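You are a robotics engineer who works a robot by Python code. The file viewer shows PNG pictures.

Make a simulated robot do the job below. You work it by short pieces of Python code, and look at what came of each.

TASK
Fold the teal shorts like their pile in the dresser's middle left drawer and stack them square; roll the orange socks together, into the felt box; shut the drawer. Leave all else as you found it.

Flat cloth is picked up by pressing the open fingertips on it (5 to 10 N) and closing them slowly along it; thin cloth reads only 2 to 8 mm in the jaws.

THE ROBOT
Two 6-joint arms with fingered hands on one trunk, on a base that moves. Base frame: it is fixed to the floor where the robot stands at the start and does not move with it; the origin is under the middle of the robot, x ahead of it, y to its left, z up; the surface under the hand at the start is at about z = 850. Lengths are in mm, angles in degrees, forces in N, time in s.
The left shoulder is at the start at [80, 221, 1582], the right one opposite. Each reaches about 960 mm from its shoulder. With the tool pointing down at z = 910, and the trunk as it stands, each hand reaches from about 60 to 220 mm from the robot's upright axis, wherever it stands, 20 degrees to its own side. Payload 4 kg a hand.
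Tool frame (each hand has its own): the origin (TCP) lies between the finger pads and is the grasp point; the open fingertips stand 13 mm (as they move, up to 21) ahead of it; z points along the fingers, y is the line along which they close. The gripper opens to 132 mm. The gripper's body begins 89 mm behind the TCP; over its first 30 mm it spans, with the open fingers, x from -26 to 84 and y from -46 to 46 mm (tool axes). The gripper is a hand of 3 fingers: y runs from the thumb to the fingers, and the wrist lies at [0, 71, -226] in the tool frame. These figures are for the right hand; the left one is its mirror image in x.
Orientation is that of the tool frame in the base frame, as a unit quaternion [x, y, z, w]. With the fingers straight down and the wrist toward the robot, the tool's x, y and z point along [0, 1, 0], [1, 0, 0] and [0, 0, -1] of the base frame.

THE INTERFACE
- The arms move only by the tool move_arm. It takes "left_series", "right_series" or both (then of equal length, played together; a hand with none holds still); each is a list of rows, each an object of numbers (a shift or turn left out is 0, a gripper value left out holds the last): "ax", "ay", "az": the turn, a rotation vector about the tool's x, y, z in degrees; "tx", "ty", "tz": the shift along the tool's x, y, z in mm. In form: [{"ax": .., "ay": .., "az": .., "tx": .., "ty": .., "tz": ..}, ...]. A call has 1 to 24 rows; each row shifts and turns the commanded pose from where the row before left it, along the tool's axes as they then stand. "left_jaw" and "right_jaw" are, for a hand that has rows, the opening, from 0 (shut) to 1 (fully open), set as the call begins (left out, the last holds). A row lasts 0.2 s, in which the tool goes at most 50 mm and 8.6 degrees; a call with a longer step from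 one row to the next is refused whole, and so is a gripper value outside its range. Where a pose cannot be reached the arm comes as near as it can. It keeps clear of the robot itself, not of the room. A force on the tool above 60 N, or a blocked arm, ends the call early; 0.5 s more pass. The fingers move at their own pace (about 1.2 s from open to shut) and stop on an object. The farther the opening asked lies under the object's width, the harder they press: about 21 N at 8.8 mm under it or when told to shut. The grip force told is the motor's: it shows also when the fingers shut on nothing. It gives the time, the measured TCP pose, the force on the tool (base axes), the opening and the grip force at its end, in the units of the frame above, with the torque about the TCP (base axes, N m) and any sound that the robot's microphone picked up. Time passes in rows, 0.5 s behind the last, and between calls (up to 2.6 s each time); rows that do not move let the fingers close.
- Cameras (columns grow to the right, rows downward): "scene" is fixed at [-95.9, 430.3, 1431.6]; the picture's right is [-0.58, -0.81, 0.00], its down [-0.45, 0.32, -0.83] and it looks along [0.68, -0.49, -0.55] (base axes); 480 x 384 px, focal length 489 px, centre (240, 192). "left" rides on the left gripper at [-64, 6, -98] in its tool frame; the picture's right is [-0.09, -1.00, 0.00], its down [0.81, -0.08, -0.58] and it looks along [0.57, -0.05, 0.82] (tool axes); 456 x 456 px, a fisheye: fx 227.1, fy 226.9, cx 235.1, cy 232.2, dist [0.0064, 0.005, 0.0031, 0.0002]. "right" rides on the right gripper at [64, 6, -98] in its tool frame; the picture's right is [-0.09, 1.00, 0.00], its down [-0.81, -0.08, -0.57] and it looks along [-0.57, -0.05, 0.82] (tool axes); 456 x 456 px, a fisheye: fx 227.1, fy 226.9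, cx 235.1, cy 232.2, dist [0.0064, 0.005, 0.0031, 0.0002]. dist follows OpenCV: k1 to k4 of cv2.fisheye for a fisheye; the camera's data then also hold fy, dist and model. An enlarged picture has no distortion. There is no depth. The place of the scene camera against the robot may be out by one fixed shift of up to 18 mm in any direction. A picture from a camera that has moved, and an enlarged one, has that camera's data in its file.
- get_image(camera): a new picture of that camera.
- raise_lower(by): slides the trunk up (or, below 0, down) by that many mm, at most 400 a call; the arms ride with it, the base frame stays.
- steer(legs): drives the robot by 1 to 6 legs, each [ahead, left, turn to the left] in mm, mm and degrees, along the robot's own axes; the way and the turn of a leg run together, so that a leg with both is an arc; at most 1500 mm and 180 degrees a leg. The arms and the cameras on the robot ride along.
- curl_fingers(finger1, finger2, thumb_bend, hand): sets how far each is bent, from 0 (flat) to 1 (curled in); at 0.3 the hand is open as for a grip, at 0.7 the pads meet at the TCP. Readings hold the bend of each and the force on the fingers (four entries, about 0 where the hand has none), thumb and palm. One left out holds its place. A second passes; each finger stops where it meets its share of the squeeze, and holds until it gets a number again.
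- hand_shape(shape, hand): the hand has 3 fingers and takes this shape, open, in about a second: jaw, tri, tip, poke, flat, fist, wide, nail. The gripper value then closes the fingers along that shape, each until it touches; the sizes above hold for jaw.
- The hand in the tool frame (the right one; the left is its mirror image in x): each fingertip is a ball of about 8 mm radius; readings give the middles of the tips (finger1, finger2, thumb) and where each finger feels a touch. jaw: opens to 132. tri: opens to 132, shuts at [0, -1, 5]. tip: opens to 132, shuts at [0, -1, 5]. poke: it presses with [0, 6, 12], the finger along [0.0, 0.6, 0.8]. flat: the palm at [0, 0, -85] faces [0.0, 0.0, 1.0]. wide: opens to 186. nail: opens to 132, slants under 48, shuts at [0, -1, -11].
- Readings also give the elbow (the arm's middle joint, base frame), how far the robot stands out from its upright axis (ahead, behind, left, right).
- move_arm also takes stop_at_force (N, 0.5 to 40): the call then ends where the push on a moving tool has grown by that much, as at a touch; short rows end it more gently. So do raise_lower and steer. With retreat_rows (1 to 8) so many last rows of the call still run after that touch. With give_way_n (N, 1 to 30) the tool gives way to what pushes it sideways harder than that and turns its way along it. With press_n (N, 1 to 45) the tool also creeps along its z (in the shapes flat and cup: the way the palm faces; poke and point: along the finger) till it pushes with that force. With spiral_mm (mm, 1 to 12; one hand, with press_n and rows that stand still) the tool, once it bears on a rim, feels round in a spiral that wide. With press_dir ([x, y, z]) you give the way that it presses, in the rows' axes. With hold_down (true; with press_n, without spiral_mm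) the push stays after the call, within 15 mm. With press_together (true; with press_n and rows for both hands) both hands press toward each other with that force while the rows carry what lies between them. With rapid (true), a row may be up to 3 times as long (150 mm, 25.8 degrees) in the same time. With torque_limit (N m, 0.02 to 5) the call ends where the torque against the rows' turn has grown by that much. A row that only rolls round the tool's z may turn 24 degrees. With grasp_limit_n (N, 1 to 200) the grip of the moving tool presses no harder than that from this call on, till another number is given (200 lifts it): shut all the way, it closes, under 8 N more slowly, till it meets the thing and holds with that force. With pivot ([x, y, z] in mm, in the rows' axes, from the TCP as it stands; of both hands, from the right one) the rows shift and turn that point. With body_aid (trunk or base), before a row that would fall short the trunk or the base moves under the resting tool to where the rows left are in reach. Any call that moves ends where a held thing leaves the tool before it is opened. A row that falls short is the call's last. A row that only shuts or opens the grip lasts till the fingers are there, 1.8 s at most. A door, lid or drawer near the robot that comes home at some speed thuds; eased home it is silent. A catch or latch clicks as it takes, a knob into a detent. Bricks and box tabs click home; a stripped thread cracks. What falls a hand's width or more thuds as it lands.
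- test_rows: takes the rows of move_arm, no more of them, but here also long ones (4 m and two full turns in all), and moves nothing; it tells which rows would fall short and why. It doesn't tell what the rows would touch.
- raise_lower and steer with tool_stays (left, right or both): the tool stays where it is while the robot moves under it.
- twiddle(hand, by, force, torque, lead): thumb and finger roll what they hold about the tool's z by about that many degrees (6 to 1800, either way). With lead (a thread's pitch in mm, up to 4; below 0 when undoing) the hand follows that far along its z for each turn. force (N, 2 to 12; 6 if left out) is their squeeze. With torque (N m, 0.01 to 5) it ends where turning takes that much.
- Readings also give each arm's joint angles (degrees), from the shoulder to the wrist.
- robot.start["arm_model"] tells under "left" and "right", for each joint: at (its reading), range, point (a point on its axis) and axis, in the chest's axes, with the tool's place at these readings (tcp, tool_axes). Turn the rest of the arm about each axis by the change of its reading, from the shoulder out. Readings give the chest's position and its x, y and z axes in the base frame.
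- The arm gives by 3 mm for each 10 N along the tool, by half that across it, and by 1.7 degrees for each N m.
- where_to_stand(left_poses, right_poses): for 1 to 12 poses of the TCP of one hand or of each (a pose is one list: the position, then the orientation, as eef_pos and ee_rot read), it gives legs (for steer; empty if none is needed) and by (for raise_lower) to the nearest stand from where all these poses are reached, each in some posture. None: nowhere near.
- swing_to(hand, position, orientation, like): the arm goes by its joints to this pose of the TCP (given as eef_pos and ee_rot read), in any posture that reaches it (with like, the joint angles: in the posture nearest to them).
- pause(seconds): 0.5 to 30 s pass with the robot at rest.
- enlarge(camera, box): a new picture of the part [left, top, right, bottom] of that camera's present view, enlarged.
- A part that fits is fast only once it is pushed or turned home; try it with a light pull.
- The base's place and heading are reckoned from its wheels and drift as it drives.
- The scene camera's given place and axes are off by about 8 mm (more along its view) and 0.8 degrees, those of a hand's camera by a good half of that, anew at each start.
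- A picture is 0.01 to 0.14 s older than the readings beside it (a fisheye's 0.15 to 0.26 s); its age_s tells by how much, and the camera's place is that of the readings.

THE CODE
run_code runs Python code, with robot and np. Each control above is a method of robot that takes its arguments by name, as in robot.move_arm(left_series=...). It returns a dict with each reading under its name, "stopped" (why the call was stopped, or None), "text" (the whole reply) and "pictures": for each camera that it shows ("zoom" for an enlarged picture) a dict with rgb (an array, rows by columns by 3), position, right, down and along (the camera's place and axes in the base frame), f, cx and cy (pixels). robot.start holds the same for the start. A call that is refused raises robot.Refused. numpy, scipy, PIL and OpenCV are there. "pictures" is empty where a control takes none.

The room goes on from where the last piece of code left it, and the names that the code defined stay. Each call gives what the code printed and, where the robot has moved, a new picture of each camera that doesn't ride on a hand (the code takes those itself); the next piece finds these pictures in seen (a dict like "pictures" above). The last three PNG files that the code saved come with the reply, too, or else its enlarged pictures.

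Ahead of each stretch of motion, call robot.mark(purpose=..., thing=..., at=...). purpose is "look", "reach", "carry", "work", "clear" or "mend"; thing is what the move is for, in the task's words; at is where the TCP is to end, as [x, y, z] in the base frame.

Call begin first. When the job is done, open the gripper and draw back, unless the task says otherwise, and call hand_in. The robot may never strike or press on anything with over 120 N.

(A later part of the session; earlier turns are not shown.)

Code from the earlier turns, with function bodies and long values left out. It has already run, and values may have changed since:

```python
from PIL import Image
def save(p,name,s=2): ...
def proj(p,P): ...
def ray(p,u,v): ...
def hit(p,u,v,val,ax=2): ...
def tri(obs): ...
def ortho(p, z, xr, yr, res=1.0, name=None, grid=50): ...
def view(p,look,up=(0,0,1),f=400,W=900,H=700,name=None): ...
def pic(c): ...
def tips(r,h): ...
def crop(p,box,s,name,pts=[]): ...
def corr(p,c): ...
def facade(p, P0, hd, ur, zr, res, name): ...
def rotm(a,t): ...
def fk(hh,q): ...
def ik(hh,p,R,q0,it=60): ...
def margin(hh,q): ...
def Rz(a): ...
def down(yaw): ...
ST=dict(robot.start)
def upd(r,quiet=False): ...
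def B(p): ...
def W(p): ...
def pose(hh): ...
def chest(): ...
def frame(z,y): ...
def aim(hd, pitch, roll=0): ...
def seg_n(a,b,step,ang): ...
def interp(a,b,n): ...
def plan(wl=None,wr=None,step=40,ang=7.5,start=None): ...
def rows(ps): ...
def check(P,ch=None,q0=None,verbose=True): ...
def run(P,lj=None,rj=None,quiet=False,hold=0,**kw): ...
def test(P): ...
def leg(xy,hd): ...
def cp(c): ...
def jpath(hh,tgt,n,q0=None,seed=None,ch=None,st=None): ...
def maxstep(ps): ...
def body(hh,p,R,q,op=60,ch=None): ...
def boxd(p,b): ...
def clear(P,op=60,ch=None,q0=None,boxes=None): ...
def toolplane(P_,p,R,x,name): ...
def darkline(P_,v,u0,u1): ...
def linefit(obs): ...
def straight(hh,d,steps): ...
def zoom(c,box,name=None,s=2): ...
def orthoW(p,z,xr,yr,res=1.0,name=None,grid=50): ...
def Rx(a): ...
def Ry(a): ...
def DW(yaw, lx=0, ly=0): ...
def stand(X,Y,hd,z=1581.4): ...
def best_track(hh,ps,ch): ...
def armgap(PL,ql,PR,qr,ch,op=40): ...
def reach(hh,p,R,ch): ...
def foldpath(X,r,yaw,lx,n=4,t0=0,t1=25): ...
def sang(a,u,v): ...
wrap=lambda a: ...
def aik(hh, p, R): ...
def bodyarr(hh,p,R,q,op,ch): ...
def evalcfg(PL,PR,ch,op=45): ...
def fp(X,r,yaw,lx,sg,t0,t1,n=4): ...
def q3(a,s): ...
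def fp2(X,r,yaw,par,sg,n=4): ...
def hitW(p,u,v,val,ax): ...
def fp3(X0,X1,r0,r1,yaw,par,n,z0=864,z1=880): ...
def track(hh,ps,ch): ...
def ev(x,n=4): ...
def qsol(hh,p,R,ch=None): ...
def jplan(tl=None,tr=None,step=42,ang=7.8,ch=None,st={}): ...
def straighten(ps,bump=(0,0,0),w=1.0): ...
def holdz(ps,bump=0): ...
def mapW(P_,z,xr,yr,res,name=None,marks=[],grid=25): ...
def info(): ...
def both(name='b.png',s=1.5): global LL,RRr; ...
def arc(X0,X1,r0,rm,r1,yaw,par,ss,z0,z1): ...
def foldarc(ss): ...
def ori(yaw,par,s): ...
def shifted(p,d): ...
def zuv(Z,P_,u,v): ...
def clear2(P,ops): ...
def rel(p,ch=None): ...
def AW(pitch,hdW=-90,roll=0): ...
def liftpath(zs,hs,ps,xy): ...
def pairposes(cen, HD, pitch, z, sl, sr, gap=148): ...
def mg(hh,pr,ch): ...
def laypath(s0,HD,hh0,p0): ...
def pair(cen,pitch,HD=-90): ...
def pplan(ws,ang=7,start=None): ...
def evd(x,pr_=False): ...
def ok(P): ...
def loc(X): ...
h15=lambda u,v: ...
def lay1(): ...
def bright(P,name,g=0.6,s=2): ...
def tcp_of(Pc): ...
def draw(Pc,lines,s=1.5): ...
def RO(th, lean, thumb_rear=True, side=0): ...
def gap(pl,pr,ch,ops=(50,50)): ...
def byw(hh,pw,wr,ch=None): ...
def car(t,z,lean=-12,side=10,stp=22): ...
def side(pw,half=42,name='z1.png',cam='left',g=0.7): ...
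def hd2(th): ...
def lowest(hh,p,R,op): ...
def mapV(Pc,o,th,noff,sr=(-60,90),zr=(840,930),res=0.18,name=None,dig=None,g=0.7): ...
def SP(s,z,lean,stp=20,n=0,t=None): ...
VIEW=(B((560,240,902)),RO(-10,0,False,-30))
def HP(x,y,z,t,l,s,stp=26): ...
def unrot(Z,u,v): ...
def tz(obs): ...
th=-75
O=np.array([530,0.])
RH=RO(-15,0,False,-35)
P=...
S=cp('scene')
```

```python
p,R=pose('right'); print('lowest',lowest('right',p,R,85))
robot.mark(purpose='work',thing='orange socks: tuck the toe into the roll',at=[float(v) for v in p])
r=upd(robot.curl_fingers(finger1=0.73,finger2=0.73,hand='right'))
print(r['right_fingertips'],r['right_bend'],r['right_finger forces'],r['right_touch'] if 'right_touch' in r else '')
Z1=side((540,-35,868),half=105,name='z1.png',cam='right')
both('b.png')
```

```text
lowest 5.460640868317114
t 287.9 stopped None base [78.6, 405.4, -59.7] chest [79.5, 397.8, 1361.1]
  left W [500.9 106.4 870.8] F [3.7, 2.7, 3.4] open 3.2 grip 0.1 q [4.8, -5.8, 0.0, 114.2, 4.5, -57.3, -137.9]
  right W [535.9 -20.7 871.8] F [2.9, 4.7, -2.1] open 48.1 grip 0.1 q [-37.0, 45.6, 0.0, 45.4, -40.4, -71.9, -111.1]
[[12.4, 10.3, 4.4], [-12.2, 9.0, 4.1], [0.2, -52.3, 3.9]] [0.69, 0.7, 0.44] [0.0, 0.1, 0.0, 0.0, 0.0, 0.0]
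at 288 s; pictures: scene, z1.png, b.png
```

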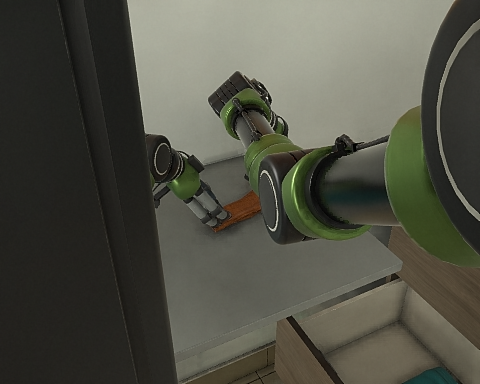

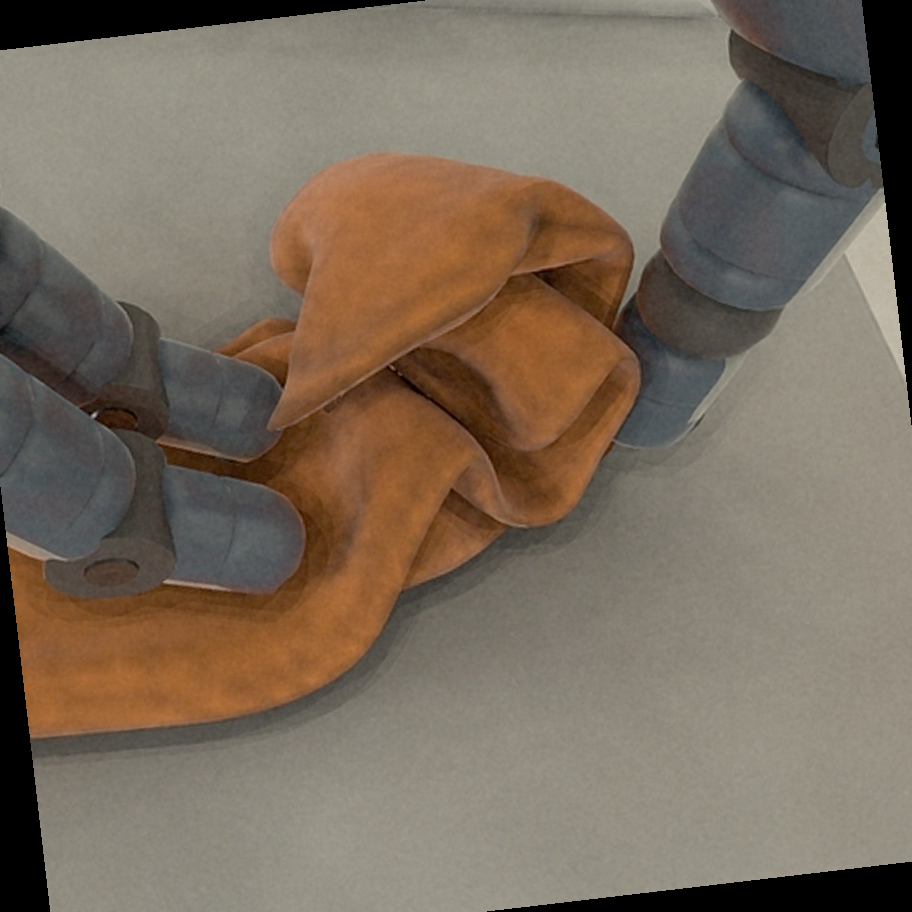

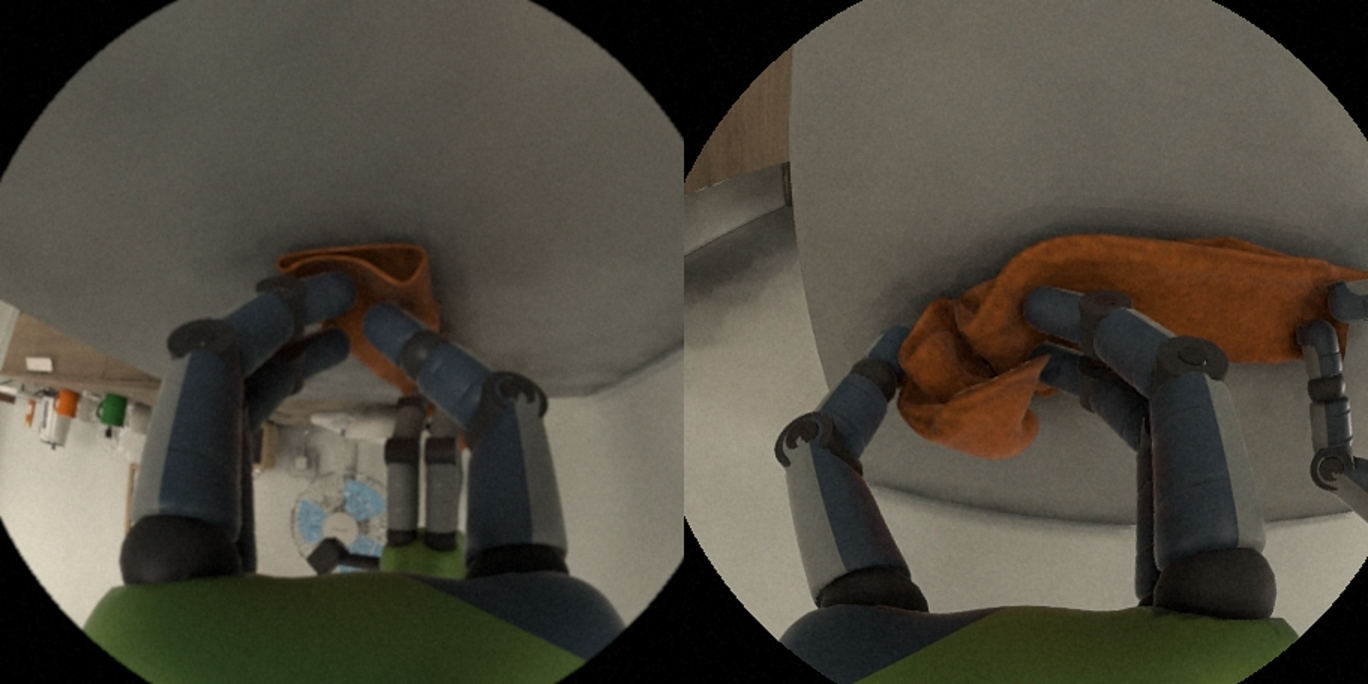

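```python
print(VIEW if 'VIEW' in globals() else None)
pl,Rl=pose('left')
wl=[(pl+np.array([0,0,22.])+B((3,8,0)),Rl,22),(B((560,240,902)),RO(-10,0,False,-30),40)]
P=plan(wl=wl); check(P)
print(ok(P))
```

```text
(array([593.2, 139.1, 902. ]), array([[-0.3, -0.9, -0.2],
       [-0.8,  0.3, -0.5],
       [ 0.5, -0. , -0.9]]))
  left rows 6 err 0.2 margin 18 jump 5 end q [  25.7   -7.8    0.   123.2   13.4  -68.8 -154.3] min|j6| 57
True
at 288 s; pictures: scene
```

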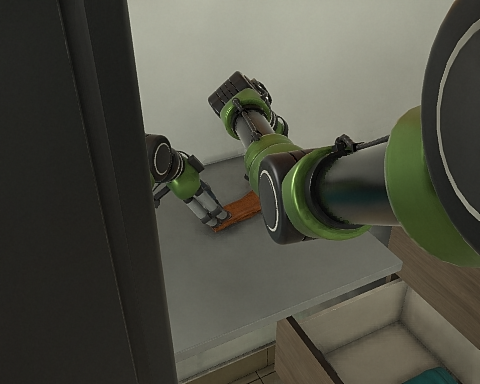

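```python
robot.mark(purpose='clear',thing='orange socks: let go of the cuff',at=[float(v) for v in VIEW[0]])
Pl=P['left']
run({'left':Pl[:4]},quiet=True)
run({'left':Pl[3:]},lj=100/132)
Z2=side((543,-45,872),half=40,name='z2.png',cam='left')
Z1=side((540,-35,868),half=105,name='z1.png',cam='right')
both('b.png')
```

```text
t 290.7 stopped None base [78.6, 405.4, -59.7] chest [80.2, 397.7, 1361.1]
  left W [559.6 240.4 900.2] F [4.7, 3.0, -0.9] open 98.9 grip 0.1 q [25.9, -8.5, 0.0, 123.9, 13.6, -69.0, -154.4]
  right W [536.2 -20.8 871.6] F [3.1, 4.9, -2.2] open 40.7 grip 0.0 q [-37.0, 45.5, 0.0, 45.5, -40.4, -71.9, -111.1]
at 291 s; pictures: scene, z2.png, z1.png, b.png
```

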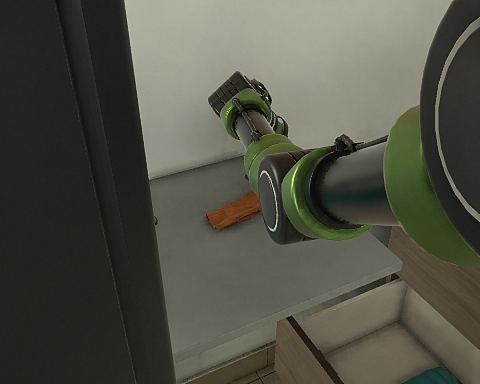

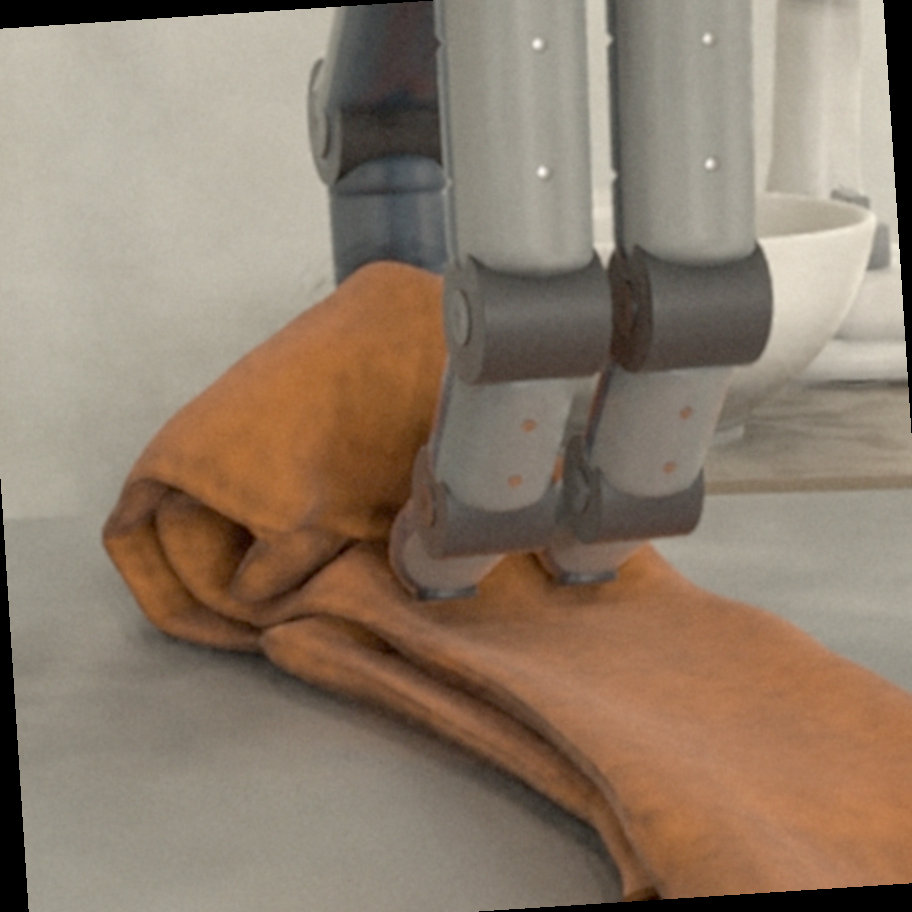

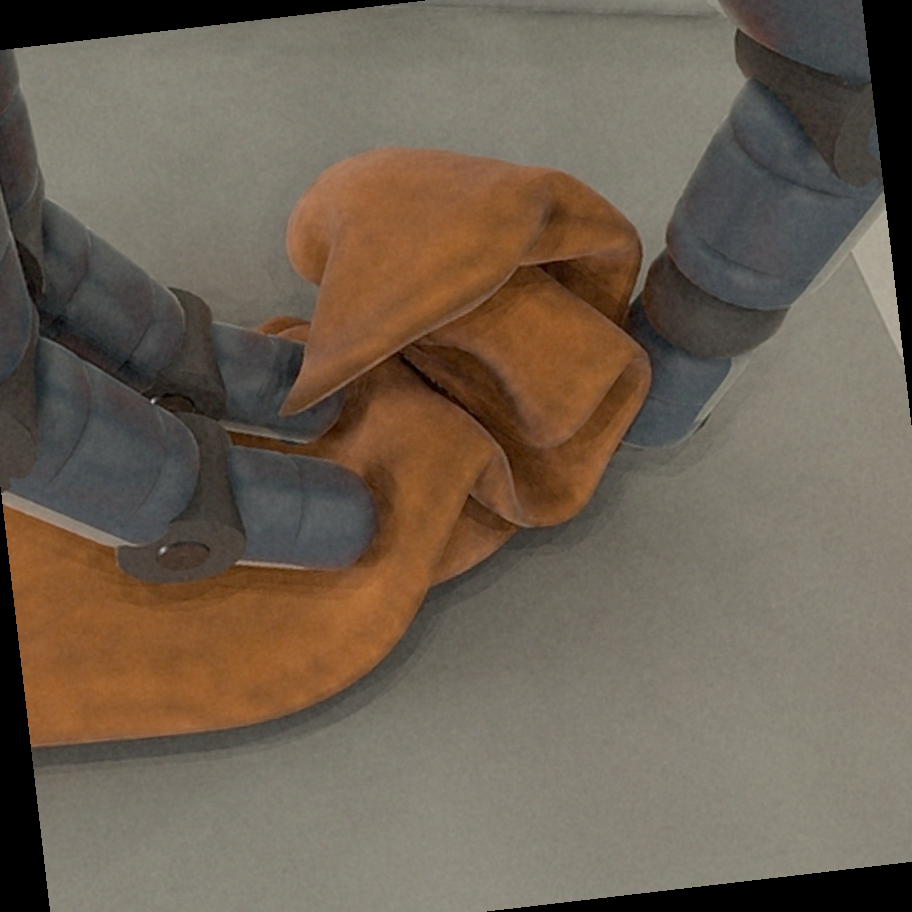

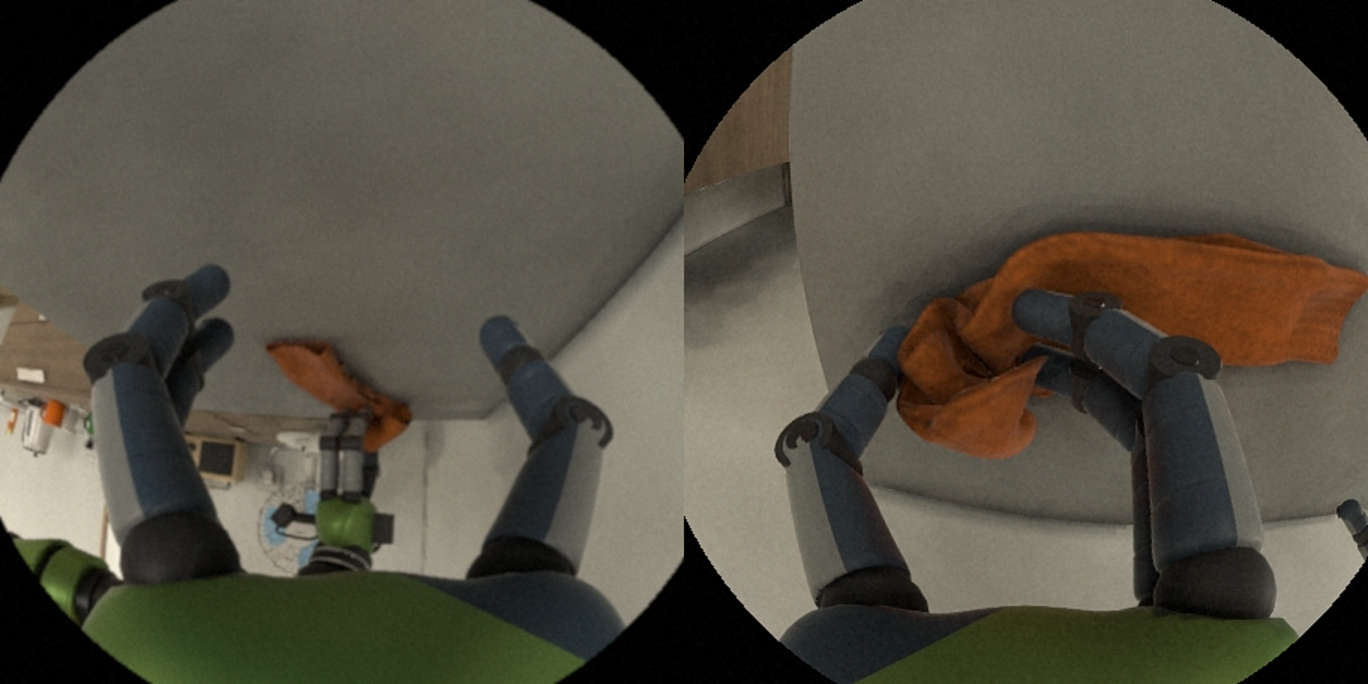

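```python
def sn(pw):
    d_=hd2(th); v=np.array(pw[:2])-O; return np.round([v@d_,v@np.array([-d_[1],d_[0]]),pw[2]],0)
def hz(Z,u,v,z): return sn(hitW(Z,*unrot(Z,u,v),z,2))
def hs(Z,u,v,s=None,n=None):
    o=W(Z['position']); d=W(ray(Z,*unrot(Z,u,v))); d_=hd2(th); ax=d_ if s is not None else np.array([-d_[1],d_[0]]); val=s if s is not None else n
    t=(val-(o[:2]-O)@ax)/(d[:2]@ax); return sn(o+t*d)
print('cams',sn(W(Z1['position'])),sn(W(Z2['position'])))
print('left view: far bottom',[hz(Z2,170,640,z) for z in (850,853)],'far bottom front',hz(Z2,255,650,851),'leg edge',hz(Z2,400,725,851),hz(Z2,590,835,851))
for s in (45,55,65): print(s,'rear-most',hs(Z2,103,540,s=s),'top',hs(Z2,390,262,s=s),'shoulder',hs(Z2,140,465,s=s))
for s in (25,35,45): print(s,'flap far edge',hs(Z2,265,530,s=s),hs(Z2,380,540,s=s),'curl tip',hs(Z2,235,590,s=s))
for z in (856,862,868): print(z,'near bottom',hz(Z1,535,525,z),'near rear',hz(Z1,650,378,z),'curl near',hz(Z1,545,447,z), 'leg near edge',hz(Z1,430,590,z),hz(Z1,300,700,z))
for z in (875,880,885,890,895): print(z,'flap tip',hz(Z1,280,413,z),'top',hz(Z1,400,148,z),'front bulge',hz(Z1,288,240,z),'rear top',hz(Z1,560,175,z),hz(Z1,640,260,z))
p,R=pose('right')
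tips=robot.pause(seconds=0.5) if False else None
print(ST['right_fingertips'],[sn(W(p+R@np.array(t_))) for t_ in ST['right_fingertips']])
mapW(RRr,865,(470,620),(-90,150),0.25,'m.png');
```

```text
cams [  7. -66. 971.] [-326.  129.  959.]
left view: far bottom [array([ 46.,  50., 850.]), array([ 36.,  52., 853.])] far bottom front [ 32.  39. 851.] leg edge [-12.  30. 851.] [-63.  21. 851.]
45 rear-most [ 45.  59. 867.] top [ 45.  11. 907.] shoulder [ 45.  53. 879.]
55 rear-most [ 55.  57. 865.] top [ 55.   8. 905.] shoulder [ 55.  51. 876.]
65 rear-most [ 65.  56. 863.] top [ 65.   5. 904.] shoulder [ 65.  49. 874.]
25 flap far edge [ 25.  38. 872.] [ 25.  20. 868.] curl tip [ 25.  44. 863.]
35 flap far edge [ 35.  36. 869.] [ 35.  17. 866.] curl tip [ 35.  41. 860.]
45 flap far edge [ 45.  33. 867.] [ 45.  14. 863.] curl tip [ 45.  39. 857.]
856 near bottom [ 55. -11. 856.] near rear [ 87.  14. 856.] curl near [ 62.   3. 856.] leg near edge [ 35. -19. 856.] [ 12. -31. 856.]
862 near bottom [ 53. -14. 862.] near rear [ 83.  10. 862.] curl near [ 59.  -0. 862.] leg near edge [ 34. -21. 862.] [ 12. -33. 862.]
868 near bottom [ 50. -17. 868.] near rear [ 79.   6. 868.] curl near [ 57.  -4. 868.] leg near edge [ 32. -24. 868.] [ 12. -35. 868.]
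875 flap tip [ 16.   5. 875.] top [ 51.  65. 875.] front bulge [ 24.  43. 875.] rear top [ 79.  51. 875.] [ 84.  26. 875.]
880 flap tip [ 16.   2. 880.] top [ 48.  59. 880.] front bulge [ 23.  37. 880.] rear top [ 75.  45. 880.] [ 80.  22. 880.]
885 flap tip [ 15.  -2. 885.] top [ 46.  52. 885.] front bulge [ 22.  32. 885.] rear top [ 71.  39. 885.] [ 76.  17. 885.]
890 flap tip [ 15.  -6. 890.] top [ 44.  45. 890.] front bulge [ 22.  26. 890.] rear top [ 68.  33. 890.] [ 72.  12. 890.]
895 flap tip [ 14.  -9. 895.] top [ 42.  38. 895.] front bulge [ 21.  20. 895.] rear top [ 64.  27. 895.] [ 68.   7. 895.]
[[12.0, 2.9, 1.3], [-11.5, 3.3, 1.7], [0.2, -52.3, 3.9]] [array([ 19., -11., 870.]), array([ 19.,  12., 870.]), array([ 74.,   0., 871.])]
at 291 s; pictures: m.png
```

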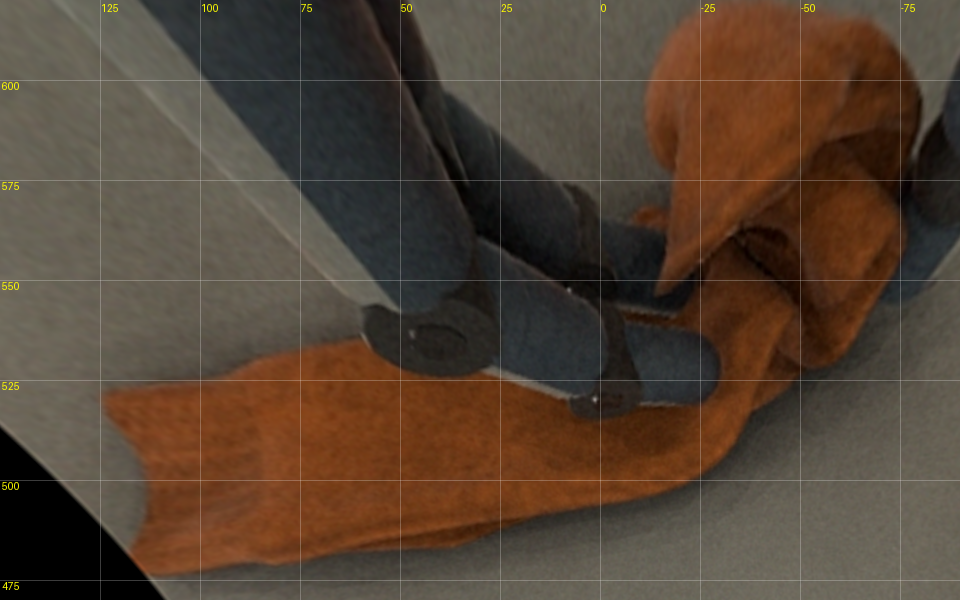

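```python
am=robot.start['arm_model']['right']
print(am['range'])
ch=chest()
def plat(s,z,lam,zc,n=10,t=None,yb=50):
    # pose whose finger-back point (y=yb, z=zc) lies at (s,n,z)
    p,R,_=SP(s,z,lam,20,n,t); return p-R@np.array([0,yb,zc]),R
for t in (-75,-60):
  for lam in (45,52,60,68,75):
    out=[]
    for s,zc in ((60,-50),(10,-10),(-30,-50),(-80,0),(-120,10)):
        pr=plat(s,893,lam,zc,t=t)
        try:
            m,q=mg('right',pr,ch); out.append('%4.0f %s'%(m,np.round(q[[3,4,5,6]]).astype(int)))
        except Exception as e: out.append('x')
    print(t,lam,' | '.join(out))
```

```text
[[-107.0, 107.0], [-66.0, 124.0], [0.0, 0.0], [2.0, 147.0], [-164.0, 164.0], [-115.0, 115.0], [-172.0, 172.0]]
-75 45   -6 [ 12 -96 -64 -67] |   41 [ 43 -87 -70 -85] |   33 [ 35 -89 -71 -79] |   36 [ 56 -85 -79 -91] |   31 [ 60 -85 -84 -93]
-75 52  -10 [  12 -103  -68  -63] |   37 [ 39 -95 -72 -79] |   28 [ 30 -97 -74 -73] |   34 [ 52 -93 -81 -86] |   29 [ 55 -92 -86 -88]
-75 60  -18 [  12 -110  -73  -59] |   29 [  31 -105  -77  -71] |    9 [  12 -107  -80  -60] |   31 [  45 -101  -84  -80] |   27 [  49 -100  -88  -83]
-75 68  -27 [  12 -117  -79  -56] |    6 [  12 -113  -85  -59] |   -2 [  12 -113  -86  -58] |   26 [  35 -109  -89  -72] |   22 [  39 -108  -93  -76]
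-75 75  -38 [  12 -123  -84  -54] |   -8 [  12 -119  -90  -57] |  -14 [  12 -119  -90  -56] |    9 [  12 -115  -98  -60] |   16 [  23 -113  -99  -67]
-60 45   30 [ 32 -96 -47 -76] |   57 [ 59 -83 -54 -95] |   50 [ 52 -87 -55 -88] |   51 [ 70 -81 -64 -99] |   46 [  73  -81  -69 -100]
-60 52   28 [  30 -107  -50  -67] |   56 [ 58 -94 -55 -86] |   48 [ 50 -97 -56 -80] |   51 [ 68 -91 -64 -92] |   46 [ 71 -90 -69 -94]
-60 60   21 [  23 -119  -57  -56] |   52 [  54 -106  -58  -77] |   44 [  46 -108  -60  -71] |   48 [  64 -102  -67  -84] |   44 [  67 -100  -71  -87]
-60 68    3 [  12 -129  -67  -46] |   47 [  49 -117  -63  -67] |   38 [  40 -119  -66  -62] |   45 [  59 -112  -70  -76] |   40 [  62 -110  -75  -79]
-60 75   -7 [  12 -134  -73  -43] |   38 [  42 -126  -70  -59] |   29 [  31 -127  -73  -55] |   40 [  52 -120  -75  -69] |   36 [  55 -118  -79  -73]
at 291 s; pictures: none, as the robot has not moved
```

```python
p,R=pose('right')
def toolhit(Pc,u,v,x):
    o=R.T@(Pc['position']-p); d=R.T@ray(Pc,u,v); return (o+d*(x-o[0])/d[0]).round(1)
for nm,(u,v) in dict(PIP73=(1185,357),DIP73=(1097,302),PIP69=(1200,357),DIP69=(1107,300),PIP44=(1280,377),DIP44=(1220,303),tip73=(1030,312),tip69=(1042,310)).items():
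    print(nm,[toolhit(RRr,u/1.5-456,v/1.5,x) for x in ((12,) if 'tip' in nm else (21,23))])
Zf=zoom('right',(200,150,440,390)); bright(Zf,'zf.png',0.6)
print(toolhit(Z1,*unrot(Z1,183,555),21),toolhit(Z1,*unrot(Z1,120,565),21),toolhit(Z1,*unrot(Z1,240,545),21))
```

```text
PIP73 [array([ 21. ,  37. , -43.2]), array([ 23. ,  35.7, -45.7])]
DIP73 [array([ 21. ,  21.1, -14.5]), array([ 23. ,  20.5, -18.3])]
PIP69 [array([ 21. ,  40.5, -43.7]), array([ 23. ,  39.1, -46.2])]
DIP69 [array([ 21. ,  24.1, -13.7]), array([ 23. ,  23.4, -17.5])]
PIP44 [array([ 21. ,  57.2, -53.6]), array([ 23. ,  55. , -55.7])]
DIP44 [array([ 21. ,  57.7, -19.5]), array([ 23. ,  55.5, -23. ])]
tip73 [array([12. ,  0.7, -0.8])]
tip69 [array([12. ,  4.7, -0.1])]
[ 21.   20.4 -14.6] [ 21.   27.8 -15.3] [ 21.   13.5 -14.1]
at 291 s; pictures: zf.png
```

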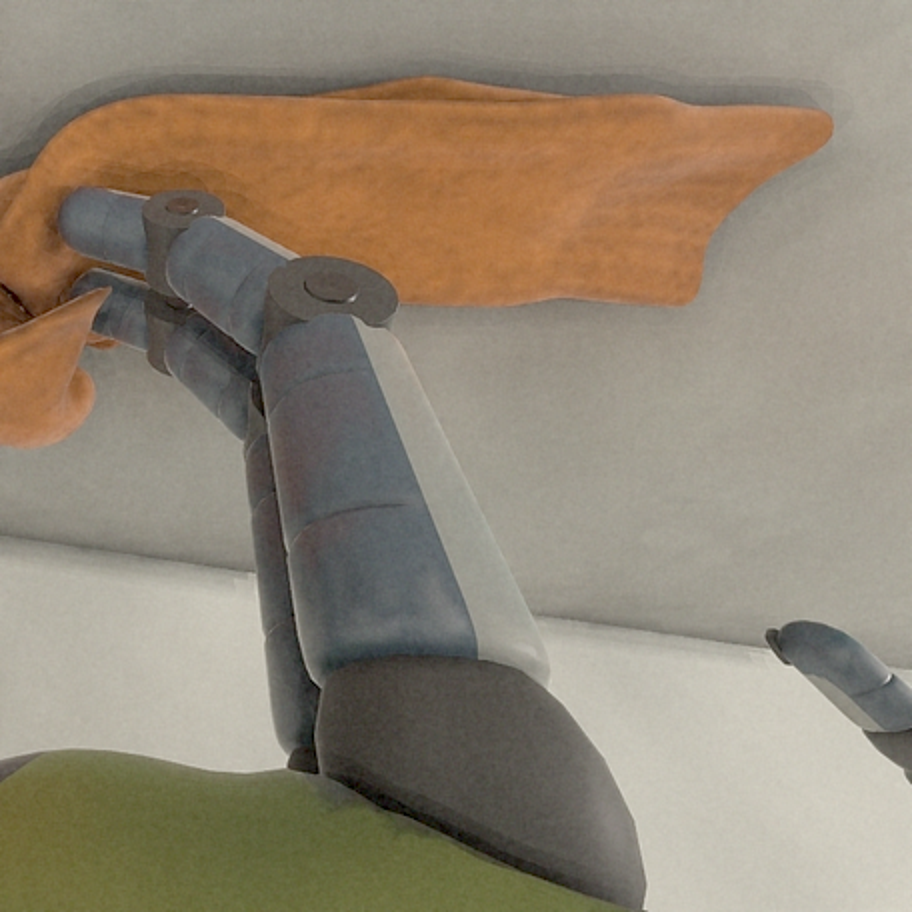

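```python
PROF=[(36,-95,11),(41,-41,10),(26,-11,8),(8,5,8)]
def backprof(lam):
    # outline of the shut fingers' backs in (s,z) offsets from the TCP at lean lam: list of (u, point, normal angle phi)
    l=np.radians(lam); zt=np.array([np.sin(l),-np.cos(l)]); yt=np.array([-np.cos(l),-np.sin(l)])
    C_=[y*yt+z*zt for y,z,_ in PROF]; Rr=[r_ for *_,r_ in PROF]; pts=[]
    sl=[np.arctan2(-(C_[i+1]-C_[i])[1],(C_[i+1]-C_[i])[0]) for i in range(3)]+[np.radians(-50)]
    nv=lambda f:np.array([np.sin(f),np.cos(f)])
    for i in range(3):
        for f in np.linspace(0,1,30): pts.append((C_[i]*(1-f)+C_[i+1]*f-(Rr[i]*(1-f)+Rr[i+1]*f)*nv(sl[i]),sl[i],i+f))
        for f in np.linspace(sl[i],sl[i+1],14)[1:-1]: pts.append((C_[i+1]-Rr[i+1]*nv(f),f,i+1))
    return pts
def stroke(c0,t,lam,h0,h1,a0,k0,phi_end=-25,step=20):
    # c0: roll centre (W x,y); rolls toward t+180; h: squeezed height; a0: half length; k0: start place on the finger (1 = big knuckle)
    pts=[x for x in backprof(lam) if x[2]>=k0 and x[1]>=np.radians(phi_end)]; d_=hd2(t); out=[]; adv=0; prev=None
    for i,(q_,f,k) in enumerate(pts):
        b_=(h0+(h1-h0)*i/len(pts))/2; a_=a0; nn=np.hypot(a_*np.sin(f),b_*np.cos(f)); e_=np.array([a_*a_*np.sin(f),b_*b_*np.cos(f)])/nn
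        if prev is not None: adv+=np.linalg.norm(q_-prev[0])+abs(e_[0]-prev[1][0])
        prev=(q_,e_); s_=-adv+e_[0]-q_[0]; out.append((s_,850+b_+e_[1]-q_[1],adv))
    out=np.array(out); L=np.r_[0,np.cumsum(np.hypot(*np.diff(out[:,:2],axis=0).T))]; n_=int(np.ceil(L[-1]/step))
    res=np.array([[np.interp(x,L,out[:,j]) for j in range(3)] for x in np.linspace(0,L[-1],n_+1)])
    return [(B([*(np.array(c0)+s_*d_),z_]),RO(t,lam,False)) for s_,z_,_ in res],res
def XY(s,n): d_=hd2(th); return O+s*d_+n*np.array([-d_[1],d_[0]])
ch=chest()
for t,lam,k0 in ((-66,55,1.0),(-66,55,0.75),(-66,60,0.75)):
    ps,res=stroke(XY(47,18),t,lam,34,36,26,k0)
    print(t,lam,k0); print(res.round(0).T)
    print([int(mg('right',x,ch)[0]) for x in ps],[int(gap(pose('left'),x,ch,(100,0))) for x in ps],[int(lowest('right',*x,0)) for x in ps])
```

```text
-66 55 1.0
[[  84.   66.   48.   29.   10.   -8.  -27.  -46.  -64.  -83. -102. -120.]
 [ 895.  901.  903.  905.  906.  907.  908.  908.  906.  904.  902.  900.]
 [   0.    9.   18.   28.   37.   47.   56.   65.   75.   84.   94.  103.]]
[-8, 3, 22, 31, 37, 42, 46, 47, 46, 44, 42, 40] [91, 79, 66, 54, 40, 26, 15, 5, 0, -2, 0, 6] [21, 27, 29, 31, 32, 33, 34, 34, 32, 30, 28, 26]
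-66 55 0.75
[[  94.   76.   58.   39.   20.    1.  -18.  -38.  -57.  -76.  -95. -114. -133.]
 [ 887.  893.  900.  903.  905.  906.  907.  908.  908.  907.  905.  903.  900.]
 [   0.   10.   20.   29.   39.   49.   58.   68.   77.   87.   97.  107.  116.]]
[-17, -5, 6, 26, 34, 40, 44, 48, 46, 45, 43, 41, 39] [97, 84, 72, 59, 47, 32, 19, 9, 2, -1, 0, 4, 14] [13, 19, 25, 29, 31, 32, 33, 34, 34, 33, 31, 29, 26]
-66 60 0.75
[[  92.   74.   56.   37.   19.    0.  -19.  -37.  -56.  -75.  -93. -112. -130.]
 [ 894.  900.  905.  908.  909.  910.  910.  910.  910.  908.  906.  903.  900.]
 [   0.   10.   19.   28.   38.   47.   57.   66.   75.   85.   94.  104.  113.]]
[-20, -9, 1, 19, 29, 35, 40, 44, 44, 43, 41, 39, 37] [86, 72, 59, 47, 35, 24, 12, 2, -4, -6, -4, 2, 11] [18, 24, 29, 32, 33, 33, 33, 34, 34, 32, 29, 27, 24]
at 291 s; pictures: none, as the robot has not moved
```

```python
ps1,res=stroke(XY(47,18),-66,55,34,36,26,1.08); print(res.round(0).T)
ps2,res2=stroke(XY(-45,4),-75,55,40,42,28,0.8); print(res2.round(0).T)
for ps in (ps1,ps2):
    print([int(mg('right',x,ch)[0]) for x in ps]); print([tuple(np.round(qsol('right',*x,ch)).astype(int)) for x in ps[::4]])
print('shoulder',W(ch[0]+ch[1]@np.array([80,-221,0])))
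RB=[bodyarr('right',*x,qsol('right',*x,ch),0,ch) for x in ps1[::2]+ps2[::2]+ps2[-1:]]
def gapL(pl,RBs,op=100):
    A,ra=bodyarr('left',*pl,qsol('left',*pl,ch),op,ch)
    return min((np.linalg.norm(A[:,None]-Bq[None],axis=2)-ra[:,None]-rb[None]).min() for Bq,rb in RBs)
n1=len(ps1[::2]); best=[]
for X in (520,560,600,620):
  for Y in (240,300,360,420,480):
    for Z in (905,960,1040):
      for t_,sd in ((-10,-30),(-10,-10),(0,-20),(-25,-30),(15,-20)):
        for ln in (0,20):
          pl=(B((X,Y,Z)),RO(t_,ln,False,sd))
          try: m,q=mg('left',pl,ch)
          except: continue
          if m<12: continue
          best.append((round(gapL(pl,RB[:n1])),round(gapL(pl,RB[n1:])),int(m),X,Y,Z,t_,ln,sd))
best.sort(key=lambda x:-x[1]); print(best[:15]); print([b for b in best if b[0]>35 and b[4]<=300][:15])
```

```text
[[ 61.  41.  21.   2. -18. -38. -57. -77. -96.]
 [904. 905. 906. 907. 908. 906. 905. 903. 900.]
 [  0.  10.  20.  30.  39.  49.  59.  69.  79.]]
[[  92.   75.   57.   38.   19.    0.  -18.  -37.  -56.  -75.  -94. -112. -131.]
 [ 895.  901.  907.  910.  911.  912.  913.  914.  914.  912.  910.  908.  906.]
 [   0.   10.   19.   28.   38.   47.   57.   66.   76.   85.   95.  104.  113.]]
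[7, 26, 34, 40, 44, 48, 46, 44, 43]
[(np.int64(-41), np.int64(52), np.int64(0), np.int64(12), np.int64(-111), np.int64(-63), np.int64(-58)), (np.int64(-47), np.int64(34), np.int64(0), np.int64(47), np.int64(-100), np.int64(-65), np.int64(-77)), (np.int64(-55), np.int64(27), np.int64(0), np.int64(56), np.int64(-97), np.int64(-72), np.int64(-82))]
[20, 29, 35, 36, 35, 33, 31, 29, 27, 26, 24, 22, 20]
[(np.int64(-47), np.int64(46), np.int64(0), np.int64(22), np.int64(-102), np.int64(-75), np.int64(-66)), (np.int64(-54), np.int64(36), np.int64(0), np.int64(44), np.int64(-97), np.int64(-80), np.int64(-79)), (np.int64(-61), np.int64(33), np.int64(0), np.int64(49), np.int64(-95), np.int64(-87), np.int64(-82)), (np.int64(-68), np.int64(34), np.int64(0), np.int64(47), np.int64(-94), np.int64(-95), np.int64(-81))]
shoulder [-106.8  201.6 1361.2]
[(122, 43, 13, 600, 420, 905, -25, 20, -30), (130, 39, 12, 560, 480, 905, -25, 0, -30), (124, 39, 13, 620, 420, 905, -25, 20, -30), (125, 37, 18, 620, 480, 905, -25, 20, -30), (121, 36, 13, 520, 480, 905, -25, 0, -30), (120, 35, 19, 600, 480, 905, -25, 20, -30), (106, 34, 21, 560, 480, 905, -25, 20, -30), (115, 33, 13, 560, 480, 960, -25, 20, -30), (114, 33, 13, 600, 480, 905, 15, 20, -20), (119, 30, 15, 620, 480, 905, 15, 20, -20), (79, 26, 13, 560, 480, 905, -10, 20, -30), (105, 24, 16, 560, 420, 905, -25, 20, -30), (123, 23, 14, 620, 420, 960, 15, 0, -20), (113, 22, 17, 600, 420, 905, 15, 0, -20), (79, 18, 18, 520, 480, 905, -25, 20, -30)]
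[(55, 1, 14, 620, 300, 960, -10, 20, -30), (38, -3, 13, 600, 300, 960, -10, 20, -30), (48, -10, 17, 600, 300, 960, 0, 0, -20), (44, -11, 16, 600, 300, 960, 15, 0, -20), (69, -11, 13, 600, 300, 1040, -10, 0, -30), (46, -15, 14, 620, 300, 960, 0, 20, -20), (66, -16, 19, 620, 300, 960, 0, 0, -20), (84, -18, 15, 620, 300, 1040, -10, 0, -30), (44, -19, 19, 600, 300, 905, 0, 0, -20), (50, -19, 14, 620, 300, 960, -10, 20, -10), (61, -20, 19, 620, 300, 960, 15, 0, -20), (44, -22, 12, 600, 300, 905, -10, 20, -30), (45, -24, 16, 620, 240, 960, -10, 0, -30), (38, -26, 18, 600, 300, 905, -10, 20, -10), (57, -26, 24, 620, 300, 905, 15, 0, -20)]
at 291 s; pictures: none, as the robot has not moved
```

```python
PARK=(B((600,420,908)),RO(-25,20,False,-30))
Cpos=PARK[0]+PARK[1]@np.array([-64,6,-98.]); al=PARK[1]@np.array([0.57,-0.05,0.82])
for pw in ((560,-40,875),(530,50,875),(500,130,875)):
    v=B(pw)-Cpos; print(W(Cpos).round(),np.degrees(np.arccos(v@al/np.linalg.norm(v))).round())
print('left lowest',lowest('left',*PARK,100))
ps1,res=stroke(XY(47,18),-66,55,34,36,26,1.12); print(res.round(0).T)
print([int(mg('right',x,ch)[0]) for x in ps1])
HOV=(ps1[0][0]+np.array([0,0,30.])+B([*(2*hd2(-66)),0]),ps1[0][1])
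print('hover',W(HOV[0]),sn(W(HOV[0])),mg('right',HOV,ch))
wr=[SP(18,878,4,20),SP(22,905,4,27),SP(26,935,8,30,3)]
Pa=plan(wr=wr); st={'right':Pa['right'][-1]}
Pb=plan(wr=[(HOV[0],HOV[1],30)],start=st)
PR=Pa['right']+Pb['right'][1:]
PL=[pose('left')]+interp(pose('left'),PARK,len(PR)-1)
P={'left':PL,'right':PR}; check(P); print(ok(P),len(Pa['right']),[round(lowest('right',*x,60)) for x in PR],[int(gap(a_,b_,ch,(100,60))) for a_,b_ in zip(PL,PR)])
```

```text
[607. 528. 954.] 14.0
[607. 528. 954.] 13.0
[607. 528. 954.] 15.0
left lowest 22.7515198951437
[[ 60.  40.  21.   1. -18. -37. -57. -76. -95.]
 [904. 905. 906. 907. 908. 906. 904. 903. 900.]
 [  0.  10.  19.  29.  39.  49.  59.  68.  78.]]
[7, 27, 34, 40, 44, 48, 46, 45, 43]
hover [584.6 -97.1 933.9] [108.  28. 934.] (np.float64(32.2430865193102), array([ -40.7,   43.4,    0. ,   34.2, -103.5,  -59.2,  -72.5]))
  left rows 12 err 109.8 margin 0 jump 4 end q [  65.1  -10.2    0.   121.9   52.   -72.5 -172. ] min|j6| 66
  right rows 12 err 0.3 margin 32 jump 12 end q [ -40.7   43.4    0.    34.4 -103.4  -59.2  -72.5] min|j6| 58
TEST: left hand would fall short: row 5, 6, 7, 8, 9, 10, 11, 12 (row 5: joint 6 at its end (1 is at the shoulder); short by 4.0 mm and 1.0 degrees; another posture of the arm reaches the last pose; with body_aid the robot looks for a place from which the rows are in reach)
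left fingertips at the last pose, as now bent (base frame): [[619.0, 338.0, 881.0]
False 6 [6, 12, 26, 39, 53, 67, 62, 58, 54, 50, 47, 44, 42] [145, 159, 180, 201, 212, 208, 200, 193, 186, 182, 179, 178, 180]
at 291 s; pictures: scene
```

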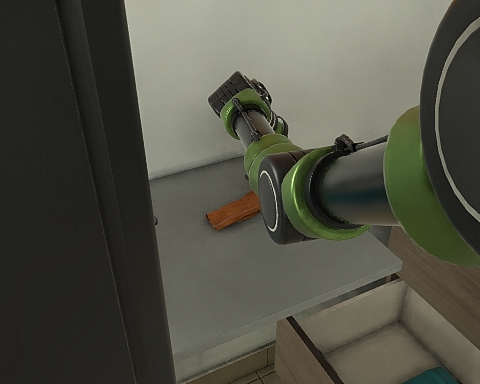

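```python
best=[]
for X in (540,580,615):
  for Y in (330,380,430,480):
    for Z in (908,950):
      for t_ in (0,15,30,45):
       for sd in (-45,-30,-15):
        for ln in (0,20,35):
          pl=(B((X,Y,Z)),RO(t_,ln,False,sd))
          try: m,q=mg('left',pl,ch)
          except: continue
          if m<12 or q[6]>0: continue
          Cpos=pl[0]+pl[1]@np.array([-64,6,-98.]); al=pl[1]@np.array([0.57,-0.05,0.82]); v=B((540,20,875))-Cpos
          an=np.degrees(np.arccos(v@al/np.linalg.norm(v)))
          if an>48 or lowest('left',*pl,100)<15: continue
          A,ra=bodyarr('left',*pl,q,100,ch); xm=max(W(a_)[0]+r_ for a_,r_ in zip(A,ra))
          if xm>685: continue
          best.append((round(gapL(pl,RB[:n1])),round(gapL(pl,RB[n1:])),int(m),X,Y,Z,t_,ln,sd,int(an),int(W(Cpos)[0]),int(W(Cpos)[2])))
best.sort(key=lambda x:-x[1]); print(*best[:14],sep='\n')
```

```text
(100, 48, 17, 615, 480, 908, 45, 0, -45, 46, 529, 932)
(124, 47, 17, 615, 480, 908, 30, 0, -30, 37, 557, 960)
(113, 42, 15, 615, 480, 950, 30, 0, -45, 33, 552, 974)
(126, 42, 12, 615, 480, 950, 30, 0, -30, 35, 557, 1002)
(118, 41, 13, 615, 430, 950, 30, 0, -45, 33, 552, 974)
(124, 40, 12, 615, 430, 950, 15, 0, -45, 21, 579, 974)
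(107, 40, 15, 615, 480, 908, 30, 0, -45, 34, 552, 932)
(109, 38, 13, 580, 480, 908, 30, 0, -30, 33, 522, 960)
(86, 37, 14, 615, 480, 950, 15, 35, -45, 44, 530, 959)
(96, 36, 17, 615, 380, 950, 15, 0, -45, 22, 579, 974)
(113, 36, 19, 615, 430, 908, 30, 0, -45, 34, 552, 932)
(105, 35, 13, 615, 430, 950, 15, 20, -45, 34, 548, 968)
(125, 35, 12, 615, 430, 950, 30, 0, -30, 34, 557, 1002)
(132, 33, 13, 580, 480, 908, 30, 0, -15, 40, 531, 986)
at 291 s; pictures: none, as the robot has not moved
```

```python
PARK=(B((610,415,945)),RO(17,0,False,-45))
ps1,res=stroke(XY(47,18),-66,55,34,36,26,1.17); print(res.round(0).T,[int(mg('right',x,ch)[0]) for x in ps1])
HOV=(ps1[0][0]+np.array([0,0,32.])+B([*(4*hd2(-66)),0]),ps1[0][1])
Pb=plan(wr=[(HOV[0],HOV[1],30)],start=st)
PR=Pa['right']+Pb['right'][1:]
PL=[pose('left')]+interp(pose('left'),PARK,len(PR)-1)
P={'left':PL,'right':PR}; check(P); g=ok(P); print(g,[round(lowest('right',*x,0)) for x in PR])
# lowest finger-back height over the roll while swinging over it
for x in PR[5:]:
    print([sn(W(x[0]+x[1]@np.array([0,y,z]))) for y,z,_ in PROF[1:]])
```

```text
[[ 59.  39.  20.   1. -18. -37. -56. -75. -94.]
 [904. 905. 906. 907. 908. 906. 904. 902. 900.]
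 [  0.  10.  19.  29.  38.  48.  58.  67.  77.]] [8, 27, 35, 40, 44, 48, 46, 45, 43]
  left rows 12 err 0.0 margin 15 jump 3 end q [  61.5  -13.1    0.   129.3   31.3  -67.8 -156.5] min|j6| 67
  right rows 12 err 0.3 margin 33 jump 12 end q [ -40.6   43.3    0.    34.9 -103.2  -59.   -73. ] min|j6| 58
True [8, 14, 28, 41, 56, 71, 70, 70, 69, 69, 69, 66, 63]
[array([-20.,   3., 970.]), array([ -1.,   3., 942.]), array([ 19.,   3., 929.])]
[array([-12.,   5., 964.]), array([ 10.,   6., 939.]), array([ 31.,   6., 928.])]
[array([ -3.,   7., 958.]), array([ 21.,   9., 936.]), array([ 44.,  10., 928.])]
[array([  6.,  10., 952.]), array([ 33.,  12., 933.]), array([ 57.,  13., 927.])]
[array([ 16.,  12., 946.]), array([ 46.,  15., 930.]), array([ 70.,  17., 927.])]
[array([ 28.,  14., 939.]), array([ 59.,  18., 927.]), array([ 82.,  21., 927.])]
[array([ 40.,  16., 933.]), array([ 72.,  21., 924.]), array([ 95.,  24., 927.])]
[array([ 52.,  19., 926.]), array([ 85.,  24., 921.]), array([108.,  28., 927.])]
at 291 s; pictures: scene
```

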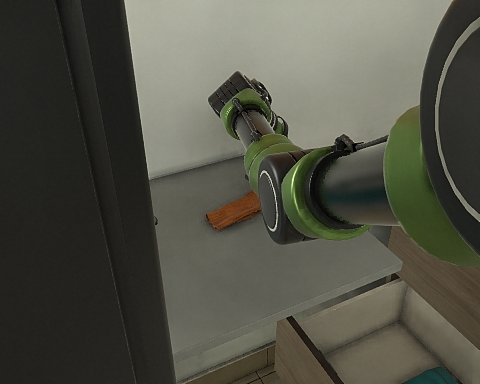

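```python
robot.mark(purpose='reach',thing='orange socks: go over the roll to roll it on',at=[float(v) for v in HOV[0]])
run({'left':PL[:2],'right':PR[:2]},quiet=True)
run({'left':PL[1:6],'right':PR[1:6]},rj=100/132)
Z1=side((555,-40,872),half=75,name='z1.png',cam='right')
Z2=side((553,-40,872),half=38,name='z2.png',cam='left')
```

```text
t 293.3 stopped None base [78.6, 405.4, -59.7] chest [80.0, 397.8, 1361.1]
  left W [580.4 312.8 919. ] F [4.2, 2.3, -1.3] open 99.1 grip 0.0 q [40.7, -12.9, 0.0, 128.5, 21.0, -67.0, -155.9]
  right W [539.4 -25.1 935.3] F [3.1, 4.7, -2.4] open 100.3 grip 0.0 q [-37.9, 44.9, 0.0, 56.2, -42.7, -78.5, -116.5]
at 293 s; pictures: scene, z1.png, z2.png
```

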